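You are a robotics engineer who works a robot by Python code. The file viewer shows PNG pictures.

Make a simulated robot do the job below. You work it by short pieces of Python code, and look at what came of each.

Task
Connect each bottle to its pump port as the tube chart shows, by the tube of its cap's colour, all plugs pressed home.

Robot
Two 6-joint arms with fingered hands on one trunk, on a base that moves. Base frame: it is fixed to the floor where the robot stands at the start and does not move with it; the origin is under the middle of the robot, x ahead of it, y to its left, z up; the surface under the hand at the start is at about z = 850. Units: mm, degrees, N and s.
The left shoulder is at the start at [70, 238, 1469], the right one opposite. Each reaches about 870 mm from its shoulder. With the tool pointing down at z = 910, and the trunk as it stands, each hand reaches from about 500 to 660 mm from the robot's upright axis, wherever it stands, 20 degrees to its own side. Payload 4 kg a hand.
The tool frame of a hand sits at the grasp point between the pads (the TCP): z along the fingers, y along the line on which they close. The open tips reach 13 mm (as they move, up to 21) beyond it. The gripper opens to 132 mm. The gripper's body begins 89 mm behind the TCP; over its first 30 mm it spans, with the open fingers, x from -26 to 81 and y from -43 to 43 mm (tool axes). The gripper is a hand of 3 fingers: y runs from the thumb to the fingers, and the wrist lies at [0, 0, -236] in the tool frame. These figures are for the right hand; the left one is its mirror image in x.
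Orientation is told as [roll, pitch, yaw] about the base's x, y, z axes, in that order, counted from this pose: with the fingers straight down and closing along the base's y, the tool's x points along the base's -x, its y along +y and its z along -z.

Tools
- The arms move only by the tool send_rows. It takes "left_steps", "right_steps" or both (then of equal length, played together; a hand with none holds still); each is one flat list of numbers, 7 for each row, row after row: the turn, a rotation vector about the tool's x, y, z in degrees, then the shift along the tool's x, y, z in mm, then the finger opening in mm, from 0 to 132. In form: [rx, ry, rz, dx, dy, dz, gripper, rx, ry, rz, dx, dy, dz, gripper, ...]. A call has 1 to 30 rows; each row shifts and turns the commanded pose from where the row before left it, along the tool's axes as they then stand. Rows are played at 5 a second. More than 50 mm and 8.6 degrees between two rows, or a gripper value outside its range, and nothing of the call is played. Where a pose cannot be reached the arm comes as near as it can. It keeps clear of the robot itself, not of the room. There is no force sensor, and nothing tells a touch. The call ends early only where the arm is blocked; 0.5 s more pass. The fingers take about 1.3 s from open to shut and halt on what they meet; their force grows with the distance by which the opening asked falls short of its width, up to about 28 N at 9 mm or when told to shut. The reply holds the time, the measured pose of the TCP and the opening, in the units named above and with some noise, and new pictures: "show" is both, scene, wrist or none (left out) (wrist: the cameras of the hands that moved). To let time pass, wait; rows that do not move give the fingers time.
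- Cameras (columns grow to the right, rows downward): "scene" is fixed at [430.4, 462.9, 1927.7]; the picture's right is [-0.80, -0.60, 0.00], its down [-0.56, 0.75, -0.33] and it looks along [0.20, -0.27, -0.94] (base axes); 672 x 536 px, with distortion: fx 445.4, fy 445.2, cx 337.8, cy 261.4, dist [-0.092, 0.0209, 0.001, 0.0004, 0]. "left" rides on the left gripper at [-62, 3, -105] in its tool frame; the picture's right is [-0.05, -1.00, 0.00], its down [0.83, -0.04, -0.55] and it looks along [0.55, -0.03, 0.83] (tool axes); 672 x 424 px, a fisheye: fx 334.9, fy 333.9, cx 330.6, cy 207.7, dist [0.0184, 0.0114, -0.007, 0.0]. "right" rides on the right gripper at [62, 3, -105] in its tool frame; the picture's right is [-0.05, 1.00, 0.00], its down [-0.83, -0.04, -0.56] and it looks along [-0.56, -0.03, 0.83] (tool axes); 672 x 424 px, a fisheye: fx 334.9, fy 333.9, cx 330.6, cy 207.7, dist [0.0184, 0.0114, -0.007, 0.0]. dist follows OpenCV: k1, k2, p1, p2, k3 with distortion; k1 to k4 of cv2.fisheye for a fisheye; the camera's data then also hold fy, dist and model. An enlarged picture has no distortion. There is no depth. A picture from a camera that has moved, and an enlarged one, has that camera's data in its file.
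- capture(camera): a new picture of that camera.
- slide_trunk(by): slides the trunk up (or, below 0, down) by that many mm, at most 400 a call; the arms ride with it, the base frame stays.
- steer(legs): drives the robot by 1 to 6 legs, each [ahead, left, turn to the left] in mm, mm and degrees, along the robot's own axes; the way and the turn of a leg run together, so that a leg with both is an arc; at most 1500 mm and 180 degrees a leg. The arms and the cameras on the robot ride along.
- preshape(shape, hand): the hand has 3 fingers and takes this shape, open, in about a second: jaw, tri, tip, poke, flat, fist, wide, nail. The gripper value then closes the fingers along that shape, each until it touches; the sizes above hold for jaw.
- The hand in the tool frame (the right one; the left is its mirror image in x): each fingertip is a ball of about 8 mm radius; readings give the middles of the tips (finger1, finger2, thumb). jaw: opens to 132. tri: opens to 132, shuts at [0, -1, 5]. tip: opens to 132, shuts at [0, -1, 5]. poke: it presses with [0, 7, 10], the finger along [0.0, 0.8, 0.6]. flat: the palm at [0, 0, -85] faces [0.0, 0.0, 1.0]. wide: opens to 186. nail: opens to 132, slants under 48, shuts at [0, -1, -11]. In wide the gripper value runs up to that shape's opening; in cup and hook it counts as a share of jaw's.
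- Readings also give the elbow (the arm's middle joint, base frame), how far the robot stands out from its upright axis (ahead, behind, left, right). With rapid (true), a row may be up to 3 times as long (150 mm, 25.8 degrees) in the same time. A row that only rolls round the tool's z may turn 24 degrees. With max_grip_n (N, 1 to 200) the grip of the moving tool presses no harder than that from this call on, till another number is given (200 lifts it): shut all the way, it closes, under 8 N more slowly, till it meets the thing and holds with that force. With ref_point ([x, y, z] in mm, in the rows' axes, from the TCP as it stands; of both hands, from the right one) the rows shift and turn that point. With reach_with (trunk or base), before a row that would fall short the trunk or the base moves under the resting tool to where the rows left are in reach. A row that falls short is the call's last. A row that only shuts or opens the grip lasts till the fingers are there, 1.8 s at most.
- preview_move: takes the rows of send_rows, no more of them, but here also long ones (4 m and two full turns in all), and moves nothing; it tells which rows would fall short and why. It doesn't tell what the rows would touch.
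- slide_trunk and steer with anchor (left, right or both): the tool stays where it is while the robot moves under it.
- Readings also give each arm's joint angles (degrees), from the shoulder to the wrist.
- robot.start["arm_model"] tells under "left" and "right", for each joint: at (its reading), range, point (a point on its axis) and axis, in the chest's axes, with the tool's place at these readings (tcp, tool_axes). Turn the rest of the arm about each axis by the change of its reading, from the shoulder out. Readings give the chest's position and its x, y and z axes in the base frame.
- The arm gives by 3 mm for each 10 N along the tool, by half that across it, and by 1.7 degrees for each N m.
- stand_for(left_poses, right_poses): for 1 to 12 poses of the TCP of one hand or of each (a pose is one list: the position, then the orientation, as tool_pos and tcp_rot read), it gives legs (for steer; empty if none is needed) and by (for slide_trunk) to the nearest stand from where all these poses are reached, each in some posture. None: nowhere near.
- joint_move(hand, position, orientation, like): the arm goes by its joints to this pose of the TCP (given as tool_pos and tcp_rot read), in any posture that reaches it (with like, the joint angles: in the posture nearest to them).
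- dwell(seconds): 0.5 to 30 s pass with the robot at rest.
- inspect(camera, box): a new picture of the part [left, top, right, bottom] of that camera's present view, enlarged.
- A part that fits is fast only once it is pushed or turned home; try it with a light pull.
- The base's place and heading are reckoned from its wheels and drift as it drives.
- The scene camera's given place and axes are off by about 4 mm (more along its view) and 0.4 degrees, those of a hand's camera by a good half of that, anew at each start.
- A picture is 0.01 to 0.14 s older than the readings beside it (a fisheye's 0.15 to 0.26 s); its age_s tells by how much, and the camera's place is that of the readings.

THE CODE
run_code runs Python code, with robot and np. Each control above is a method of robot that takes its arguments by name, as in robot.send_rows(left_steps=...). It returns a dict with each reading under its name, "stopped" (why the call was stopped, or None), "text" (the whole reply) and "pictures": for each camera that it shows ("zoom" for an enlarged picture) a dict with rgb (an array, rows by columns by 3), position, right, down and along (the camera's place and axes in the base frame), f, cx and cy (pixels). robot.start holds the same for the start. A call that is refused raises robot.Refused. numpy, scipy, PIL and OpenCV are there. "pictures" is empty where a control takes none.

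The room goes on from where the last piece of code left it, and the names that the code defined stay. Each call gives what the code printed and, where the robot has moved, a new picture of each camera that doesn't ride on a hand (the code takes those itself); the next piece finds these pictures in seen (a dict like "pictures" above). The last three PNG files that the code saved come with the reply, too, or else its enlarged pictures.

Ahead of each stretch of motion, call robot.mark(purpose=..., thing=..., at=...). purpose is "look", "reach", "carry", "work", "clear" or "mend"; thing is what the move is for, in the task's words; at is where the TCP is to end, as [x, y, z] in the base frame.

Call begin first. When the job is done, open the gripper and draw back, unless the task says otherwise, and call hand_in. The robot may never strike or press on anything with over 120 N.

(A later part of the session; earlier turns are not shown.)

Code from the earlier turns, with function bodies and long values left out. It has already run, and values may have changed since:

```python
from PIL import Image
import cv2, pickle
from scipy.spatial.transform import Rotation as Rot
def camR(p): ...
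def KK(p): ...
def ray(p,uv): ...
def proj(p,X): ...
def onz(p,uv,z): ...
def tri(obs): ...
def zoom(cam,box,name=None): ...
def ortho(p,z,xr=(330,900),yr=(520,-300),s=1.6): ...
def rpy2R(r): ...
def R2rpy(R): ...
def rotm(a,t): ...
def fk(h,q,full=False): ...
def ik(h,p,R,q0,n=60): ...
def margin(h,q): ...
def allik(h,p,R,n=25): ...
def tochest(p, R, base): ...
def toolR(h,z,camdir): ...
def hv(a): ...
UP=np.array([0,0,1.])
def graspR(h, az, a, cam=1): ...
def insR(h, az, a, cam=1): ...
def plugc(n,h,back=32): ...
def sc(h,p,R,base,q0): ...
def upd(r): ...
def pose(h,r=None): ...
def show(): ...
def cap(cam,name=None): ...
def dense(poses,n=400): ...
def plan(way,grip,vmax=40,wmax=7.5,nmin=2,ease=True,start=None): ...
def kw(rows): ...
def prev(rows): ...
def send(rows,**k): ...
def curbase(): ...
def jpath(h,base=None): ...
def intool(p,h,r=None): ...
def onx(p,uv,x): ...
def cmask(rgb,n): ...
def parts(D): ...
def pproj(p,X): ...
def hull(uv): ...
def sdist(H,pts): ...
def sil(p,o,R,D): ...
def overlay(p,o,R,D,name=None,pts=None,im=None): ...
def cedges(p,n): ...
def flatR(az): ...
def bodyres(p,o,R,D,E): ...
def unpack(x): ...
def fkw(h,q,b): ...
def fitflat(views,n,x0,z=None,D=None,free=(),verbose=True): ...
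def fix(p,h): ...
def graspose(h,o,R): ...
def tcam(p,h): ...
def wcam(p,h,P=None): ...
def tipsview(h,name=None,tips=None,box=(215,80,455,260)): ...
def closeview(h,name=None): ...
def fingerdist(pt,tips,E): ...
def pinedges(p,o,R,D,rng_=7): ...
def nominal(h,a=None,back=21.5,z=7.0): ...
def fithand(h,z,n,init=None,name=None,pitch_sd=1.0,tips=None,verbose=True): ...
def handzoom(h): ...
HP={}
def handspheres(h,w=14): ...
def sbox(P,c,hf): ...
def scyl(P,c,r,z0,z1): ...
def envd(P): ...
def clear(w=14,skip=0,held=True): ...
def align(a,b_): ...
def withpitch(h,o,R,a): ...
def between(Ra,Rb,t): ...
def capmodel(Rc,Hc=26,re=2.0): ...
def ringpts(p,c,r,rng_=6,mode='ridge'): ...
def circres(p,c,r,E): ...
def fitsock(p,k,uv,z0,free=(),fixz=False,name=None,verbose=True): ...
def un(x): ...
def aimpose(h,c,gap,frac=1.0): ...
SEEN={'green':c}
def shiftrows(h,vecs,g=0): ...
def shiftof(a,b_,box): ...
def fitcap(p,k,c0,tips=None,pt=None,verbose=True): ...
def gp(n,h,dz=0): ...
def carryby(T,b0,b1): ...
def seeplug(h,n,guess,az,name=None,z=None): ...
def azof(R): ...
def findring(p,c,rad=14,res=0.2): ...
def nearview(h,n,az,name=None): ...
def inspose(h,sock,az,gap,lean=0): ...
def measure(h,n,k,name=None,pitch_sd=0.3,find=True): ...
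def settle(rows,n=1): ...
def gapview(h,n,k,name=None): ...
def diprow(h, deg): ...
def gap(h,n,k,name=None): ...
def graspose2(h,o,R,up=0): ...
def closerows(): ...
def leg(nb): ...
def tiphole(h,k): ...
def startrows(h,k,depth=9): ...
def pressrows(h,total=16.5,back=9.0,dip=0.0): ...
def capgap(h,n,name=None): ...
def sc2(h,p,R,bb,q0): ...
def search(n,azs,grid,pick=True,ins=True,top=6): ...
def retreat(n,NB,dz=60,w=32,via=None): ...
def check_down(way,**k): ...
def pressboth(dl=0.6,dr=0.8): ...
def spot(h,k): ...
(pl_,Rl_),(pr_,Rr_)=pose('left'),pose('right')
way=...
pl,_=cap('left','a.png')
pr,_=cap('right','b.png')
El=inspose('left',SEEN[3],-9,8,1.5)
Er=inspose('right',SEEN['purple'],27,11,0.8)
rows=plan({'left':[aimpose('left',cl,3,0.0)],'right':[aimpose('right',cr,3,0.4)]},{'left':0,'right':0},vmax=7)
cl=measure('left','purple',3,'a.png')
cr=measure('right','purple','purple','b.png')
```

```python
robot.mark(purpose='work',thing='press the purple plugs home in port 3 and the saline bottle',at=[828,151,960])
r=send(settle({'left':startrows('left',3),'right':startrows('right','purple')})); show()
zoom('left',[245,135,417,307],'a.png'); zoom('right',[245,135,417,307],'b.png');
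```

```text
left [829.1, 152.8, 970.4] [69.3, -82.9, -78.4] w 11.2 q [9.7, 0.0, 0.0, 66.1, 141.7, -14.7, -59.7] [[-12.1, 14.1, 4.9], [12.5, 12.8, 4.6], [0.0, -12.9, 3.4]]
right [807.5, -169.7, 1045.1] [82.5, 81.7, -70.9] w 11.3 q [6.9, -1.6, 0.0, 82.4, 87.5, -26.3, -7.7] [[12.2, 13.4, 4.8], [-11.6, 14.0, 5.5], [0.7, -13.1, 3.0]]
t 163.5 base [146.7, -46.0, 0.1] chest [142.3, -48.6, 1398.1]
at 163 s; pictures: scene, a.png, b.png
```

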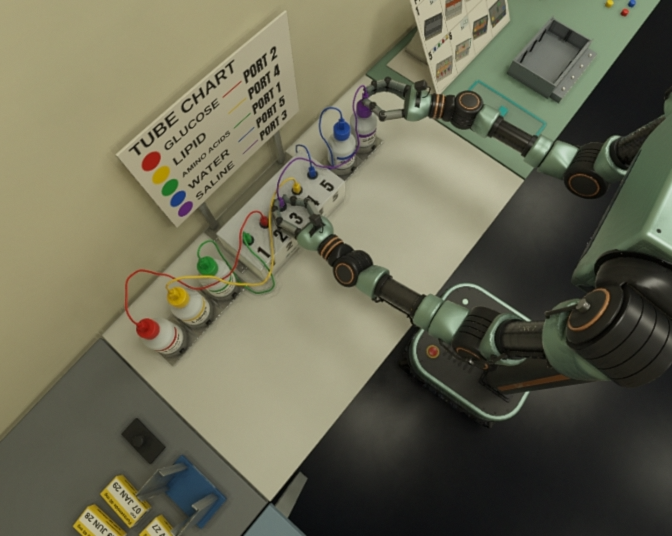

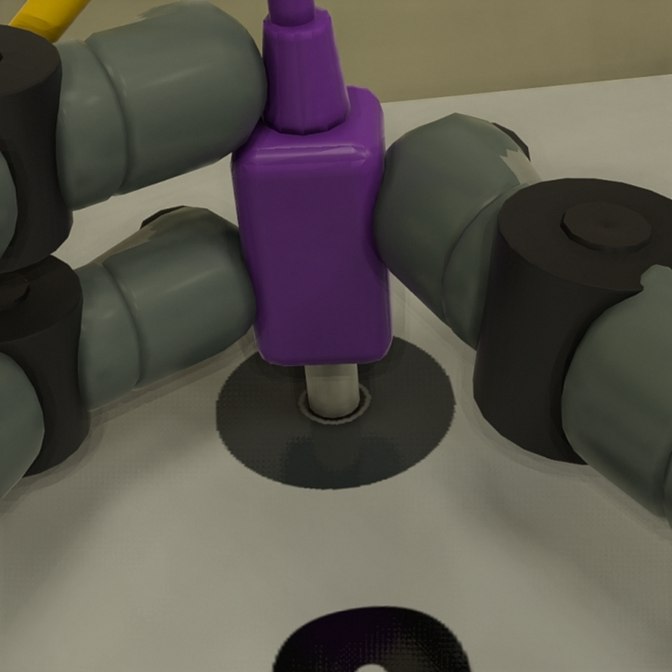

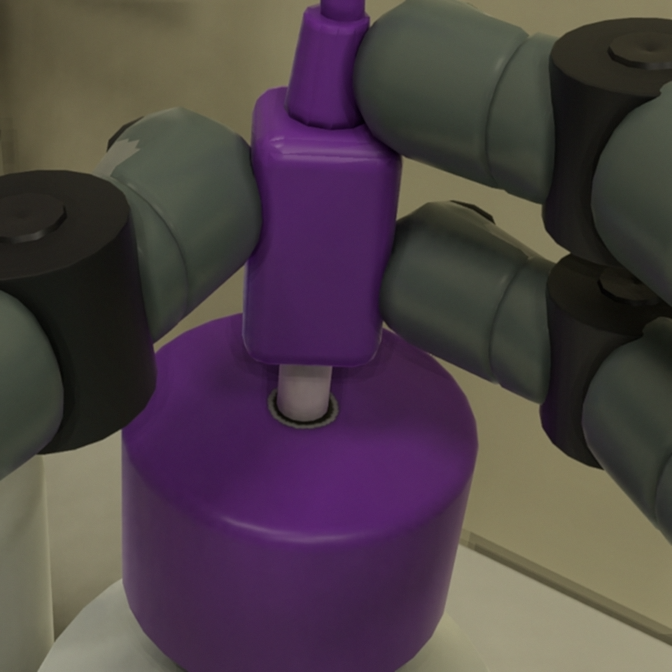

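```python
r=pressboth(0.8,0.4); show()
g=gap('left','purple',3,'a.png'); capgap('right','purple','b.png'); zoom('scene',[240,80,420,260],'c.png');
```

```text
left [827.9, 152.4, 962.2] [59.0, -82.1, -67.7] w 10.7 q [9.6, -0.2, 0.0, 66.1, 140.2, -13.5, -58.6] [[-12.5, 11.3, 4.0], [12.5, 12.8, 4.6], [-0.6, -13.4, 3.4]]
right [807.2, -170.8, 1036.8] [78.5, 81.7, -74.8] w 9.6 q [6.7, -1.5, 0.0, 81.7, 88.4, -26.4, -8.8] [[11.9, 11.3, 4.8], [-11.5, 12.3, 6.4], [0.1, -11.9, 3.3]]
t 167.3 base [146.7, -46.0, 0.1] chest [146.8, -49.2, 1397.3]
left gap [0.23 0.76 0.04] front in tool [21.45 -0.22  9.13] 25
right front z 1015.2 cap z 1014.2
at 167 s; pictures: scene, a.png, b.png, c.png
```

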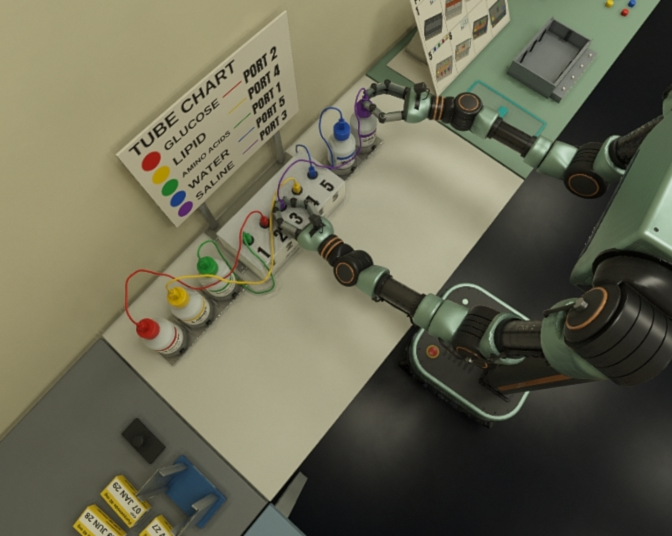

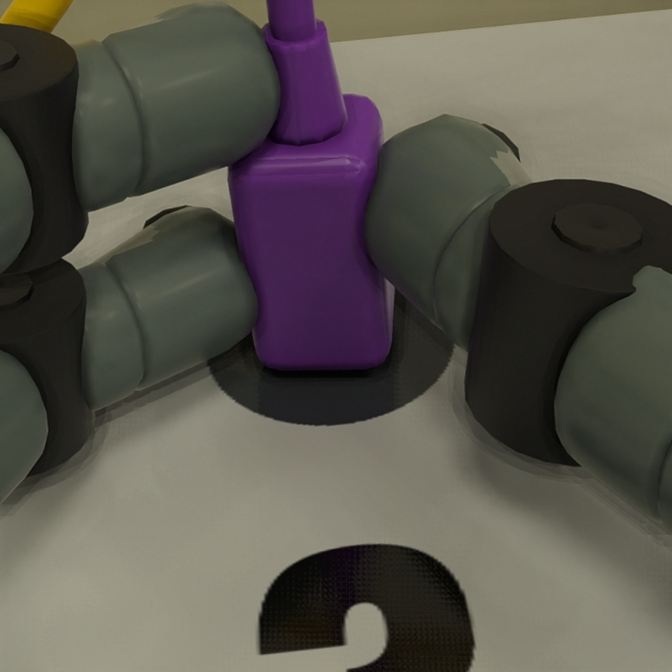

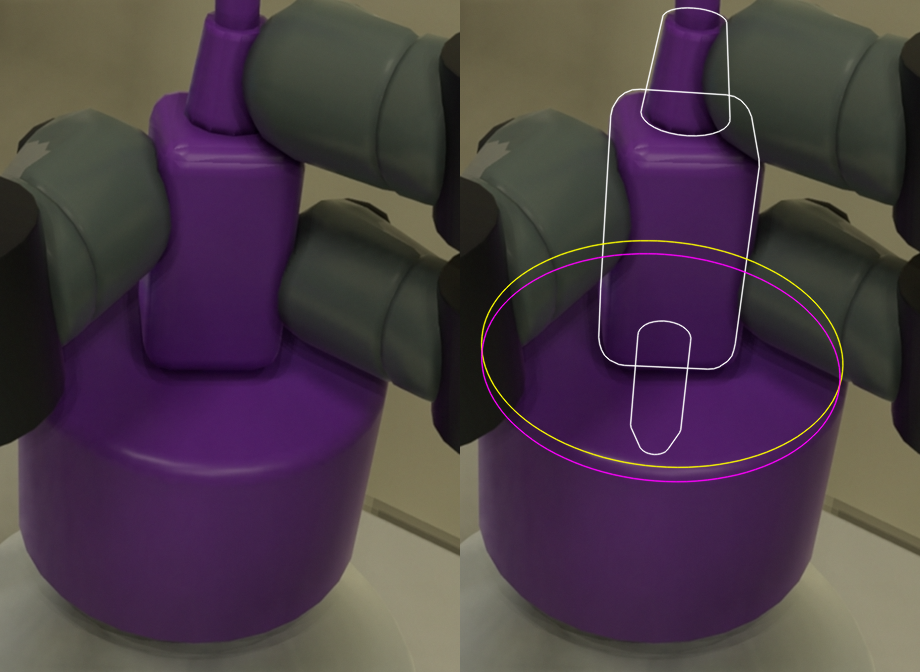

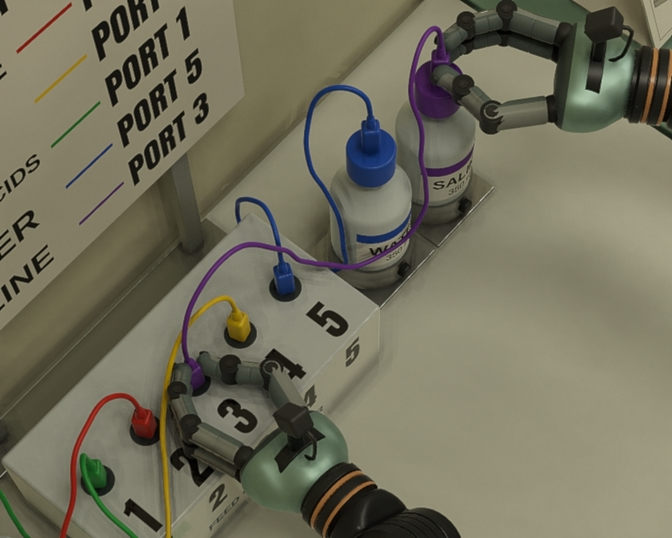

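```python
DONE=['green',1,'blue',5,'red',2,'yellow',4,'purple',3]
way={}
for h in('left','right'):
    p,R=pose(h); s=1 if h=='left' else -1; Rn=Rot.from_rotvec(np.radians(12)*np.cross(UP,R[:,2])/np.linalg.norm(np.cross(UP,R[:,2]))).as_matrix()@R
    way[h]=[(p-R[:,2]*60+[0,0,8],R),(p-R[:,2]*165+[0,s*10,45],Rn)]
rows=plan(way,{'left':28,'right':28},vmax=28,wmax=6); n=len(rows['left'])
for h in rows: rows[h][:,6]=np.interp(np.arange(n),[0,n*0.55,n-1],[28,28,90])
rows={h:np.vstack([np.r_[shiftrows(h,[[0,0,-2]])[0,:6],20],[0,0,0,0,0,0,28],rows[h]]) for h in rows}
pv=prev(rows); clear(28,held=False,skip=2); print(np.c_[jpath('left'),jpath('right')][::2])
assert 'every row' in pv['text']
robot.mark(purpose='clear',thing='purple tube plugs',at=list(way['left'][-1][0].round()))
r=send(settle(rows,2)); show()
cap('left','a.png'); cap('right','b.png'); zoom('scene',[110,70,410,370],'c.png');
```

```text
11 rows: every row is in reach
left fingertips at the last pose, as now bent (base frame): [[674.0, 197.0, 1029.0], [669.0, 201.0, 1006.0], [665.0, 174.0, 1015.0]]
right fingertips at the last pose, as now bent (base frame): [[672.0, -258.0, 1099.0], [670.0, -265.0, 1075.0], [657.0, -242.0, 1084.0]]
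left {'pump': (9, 2), 'plug 2': (27, 2), 'plug 4': (36, 2), 'plug 3': (20, 2)}
right {'purple': (14, 2), 'plug purple': (18, 2)}
hands apart 245
[[  9.  -0.  67. 140. -13. -59.   0.   6.  -1.  83.  88. -26.  -8.   0.]
 [  3.  -0.  74. 135. -12. -53.   0.   1.   1.  88.  88. -27.  -6.   0.]
 [ -6.   1.  87. 115.  -9. -32.   0.  -7.   5.  99.  84. -26.   2.   0.]
 [-15.   4. 102.  50. -11.  36.   0. -14.  12. 111.  68. -27.  25.   0.]
 [-21.   7. 114.  24. -19.  66.   0. -19.  22. 121.  55. -27.  48.   0.]]
left [664.3, 187.1, 1017.6] [23.0, -73.2, -32.6] w 88.0 q [-21.7, 8.8, 0.0, 115.1, 22.5, -19.3, 68.4] [[-11.2, 53.1, 4.7], [12.0, 52.9, 5.0], [-0.4, -54.0, 4.0]]
right [659.9, -255.4, 1084.8] [30.8, 74.2, -121.5] w 88.5 q [-19.1, 23.4, 0.0, 122.2, 53.0, -27.9, 50.8] [[12.2, 53.5, 6.5], [-12.4, 52.5, 5.3], [-0.3, -54.1, 4.0]]
t 170.9 base [146.8, -46.0, 0.1] chest [142.8, -48.9, 1397.6]
at 171 s; pictures: scene, a.png, b.png, c.png
```

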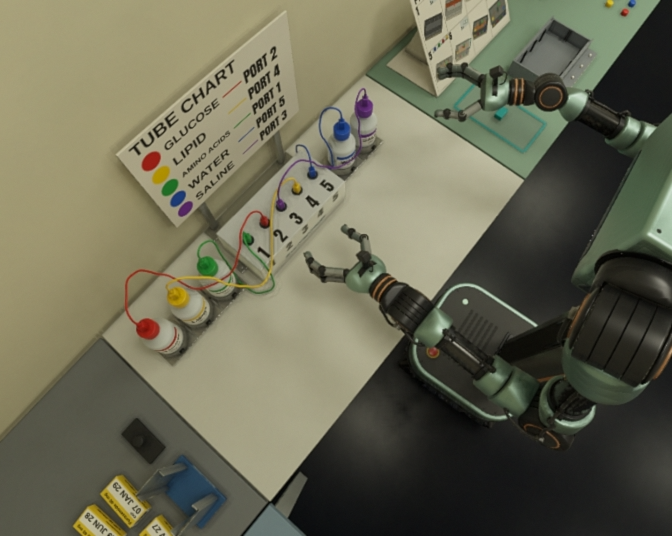

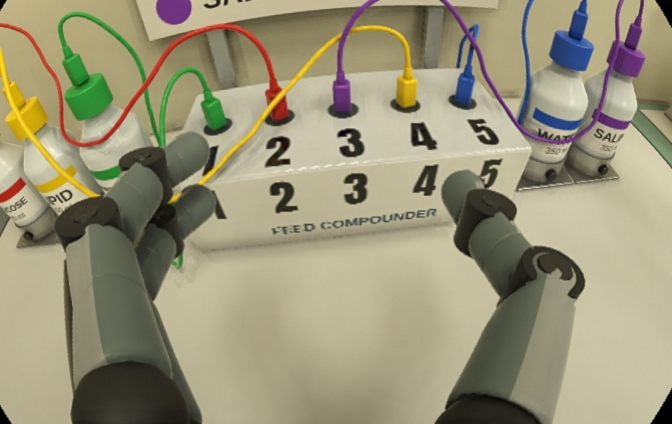

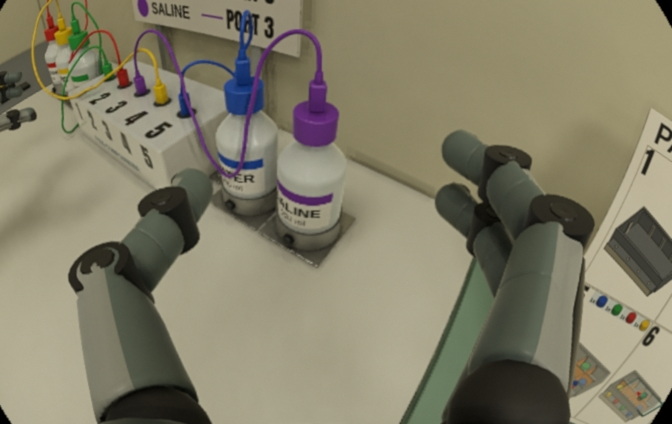

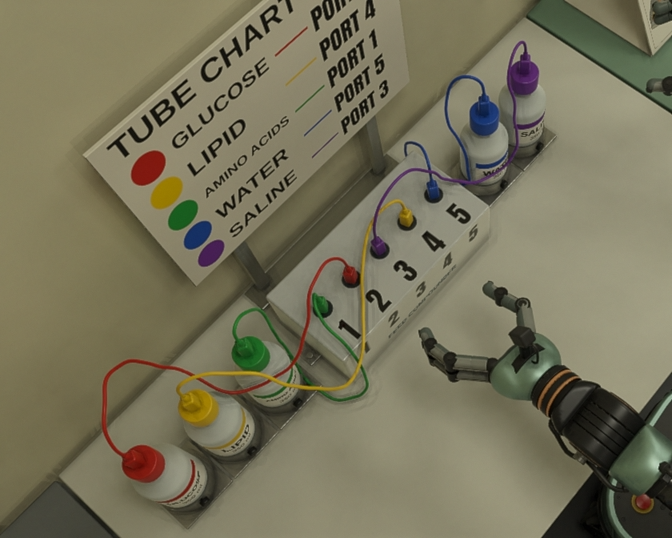

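```python
def tile(cam,uvs,s=28):
    return np.hstack([cv2.resize(zoom(cam,[max(0,u-s),max(0,v-s),max(0,u-s)+2*s,max(0,v-s)+2*s])['rgb'],(336,336),interpolation=cv2.INTER_AREA) for u,v in uvs])
a=tile('left',[(216,115),(279,105),(343,100),(406,96),(464,92)])
b_=np.hstack([tile('left',[(20,100),(82,76),(577,30)]),tile('right',[(243,74),(317,100)])])
Image.fromarray(np.vstack([a,b_])).save('a.png')
zoom('right',[30,0,130,100],'b.png'); zoom('scene',[125,245,237,357],'c.png');
```

```text
at 171 s; pictures: a.png, b.png, c.png
```

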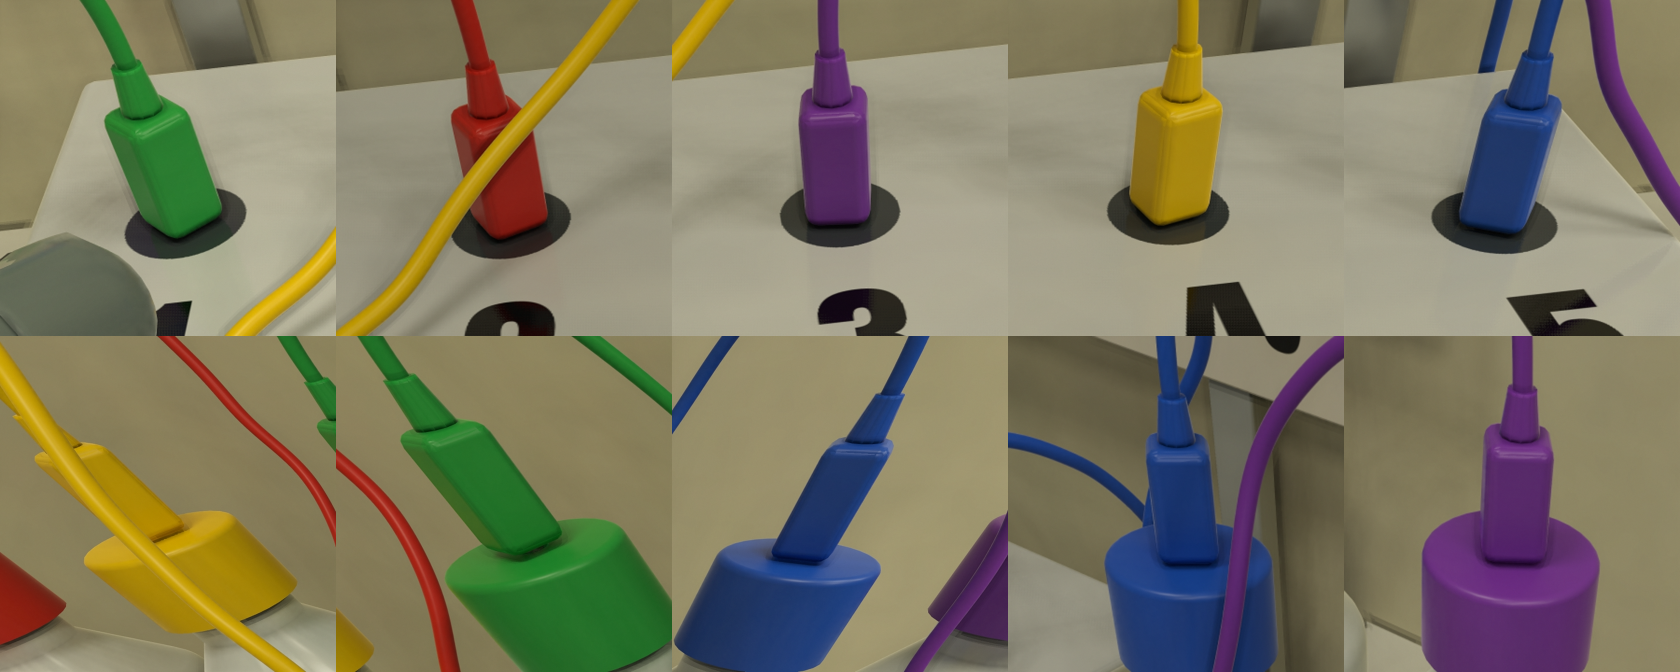

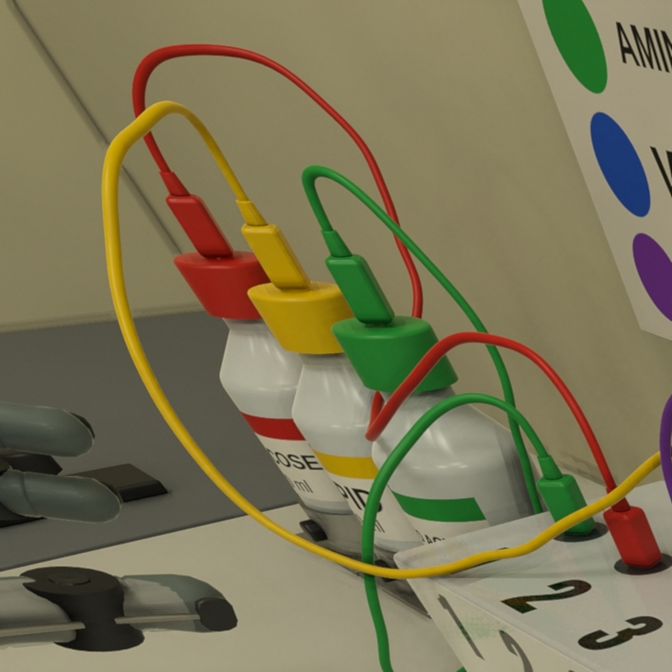

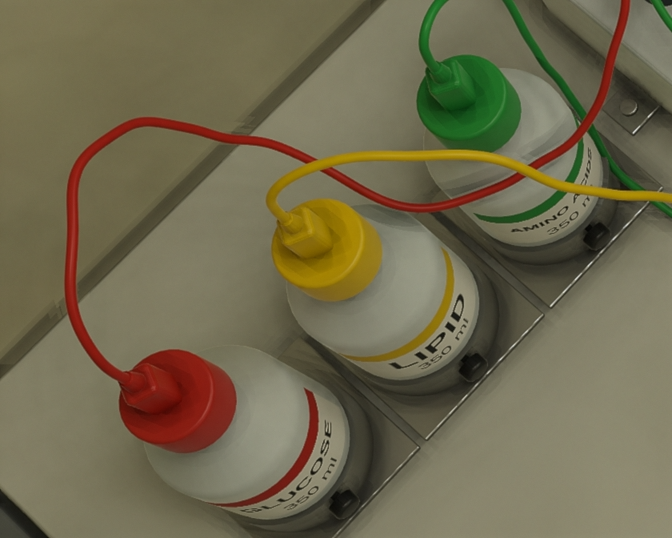

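Request:
hand_in()

```text
Handed in.
```

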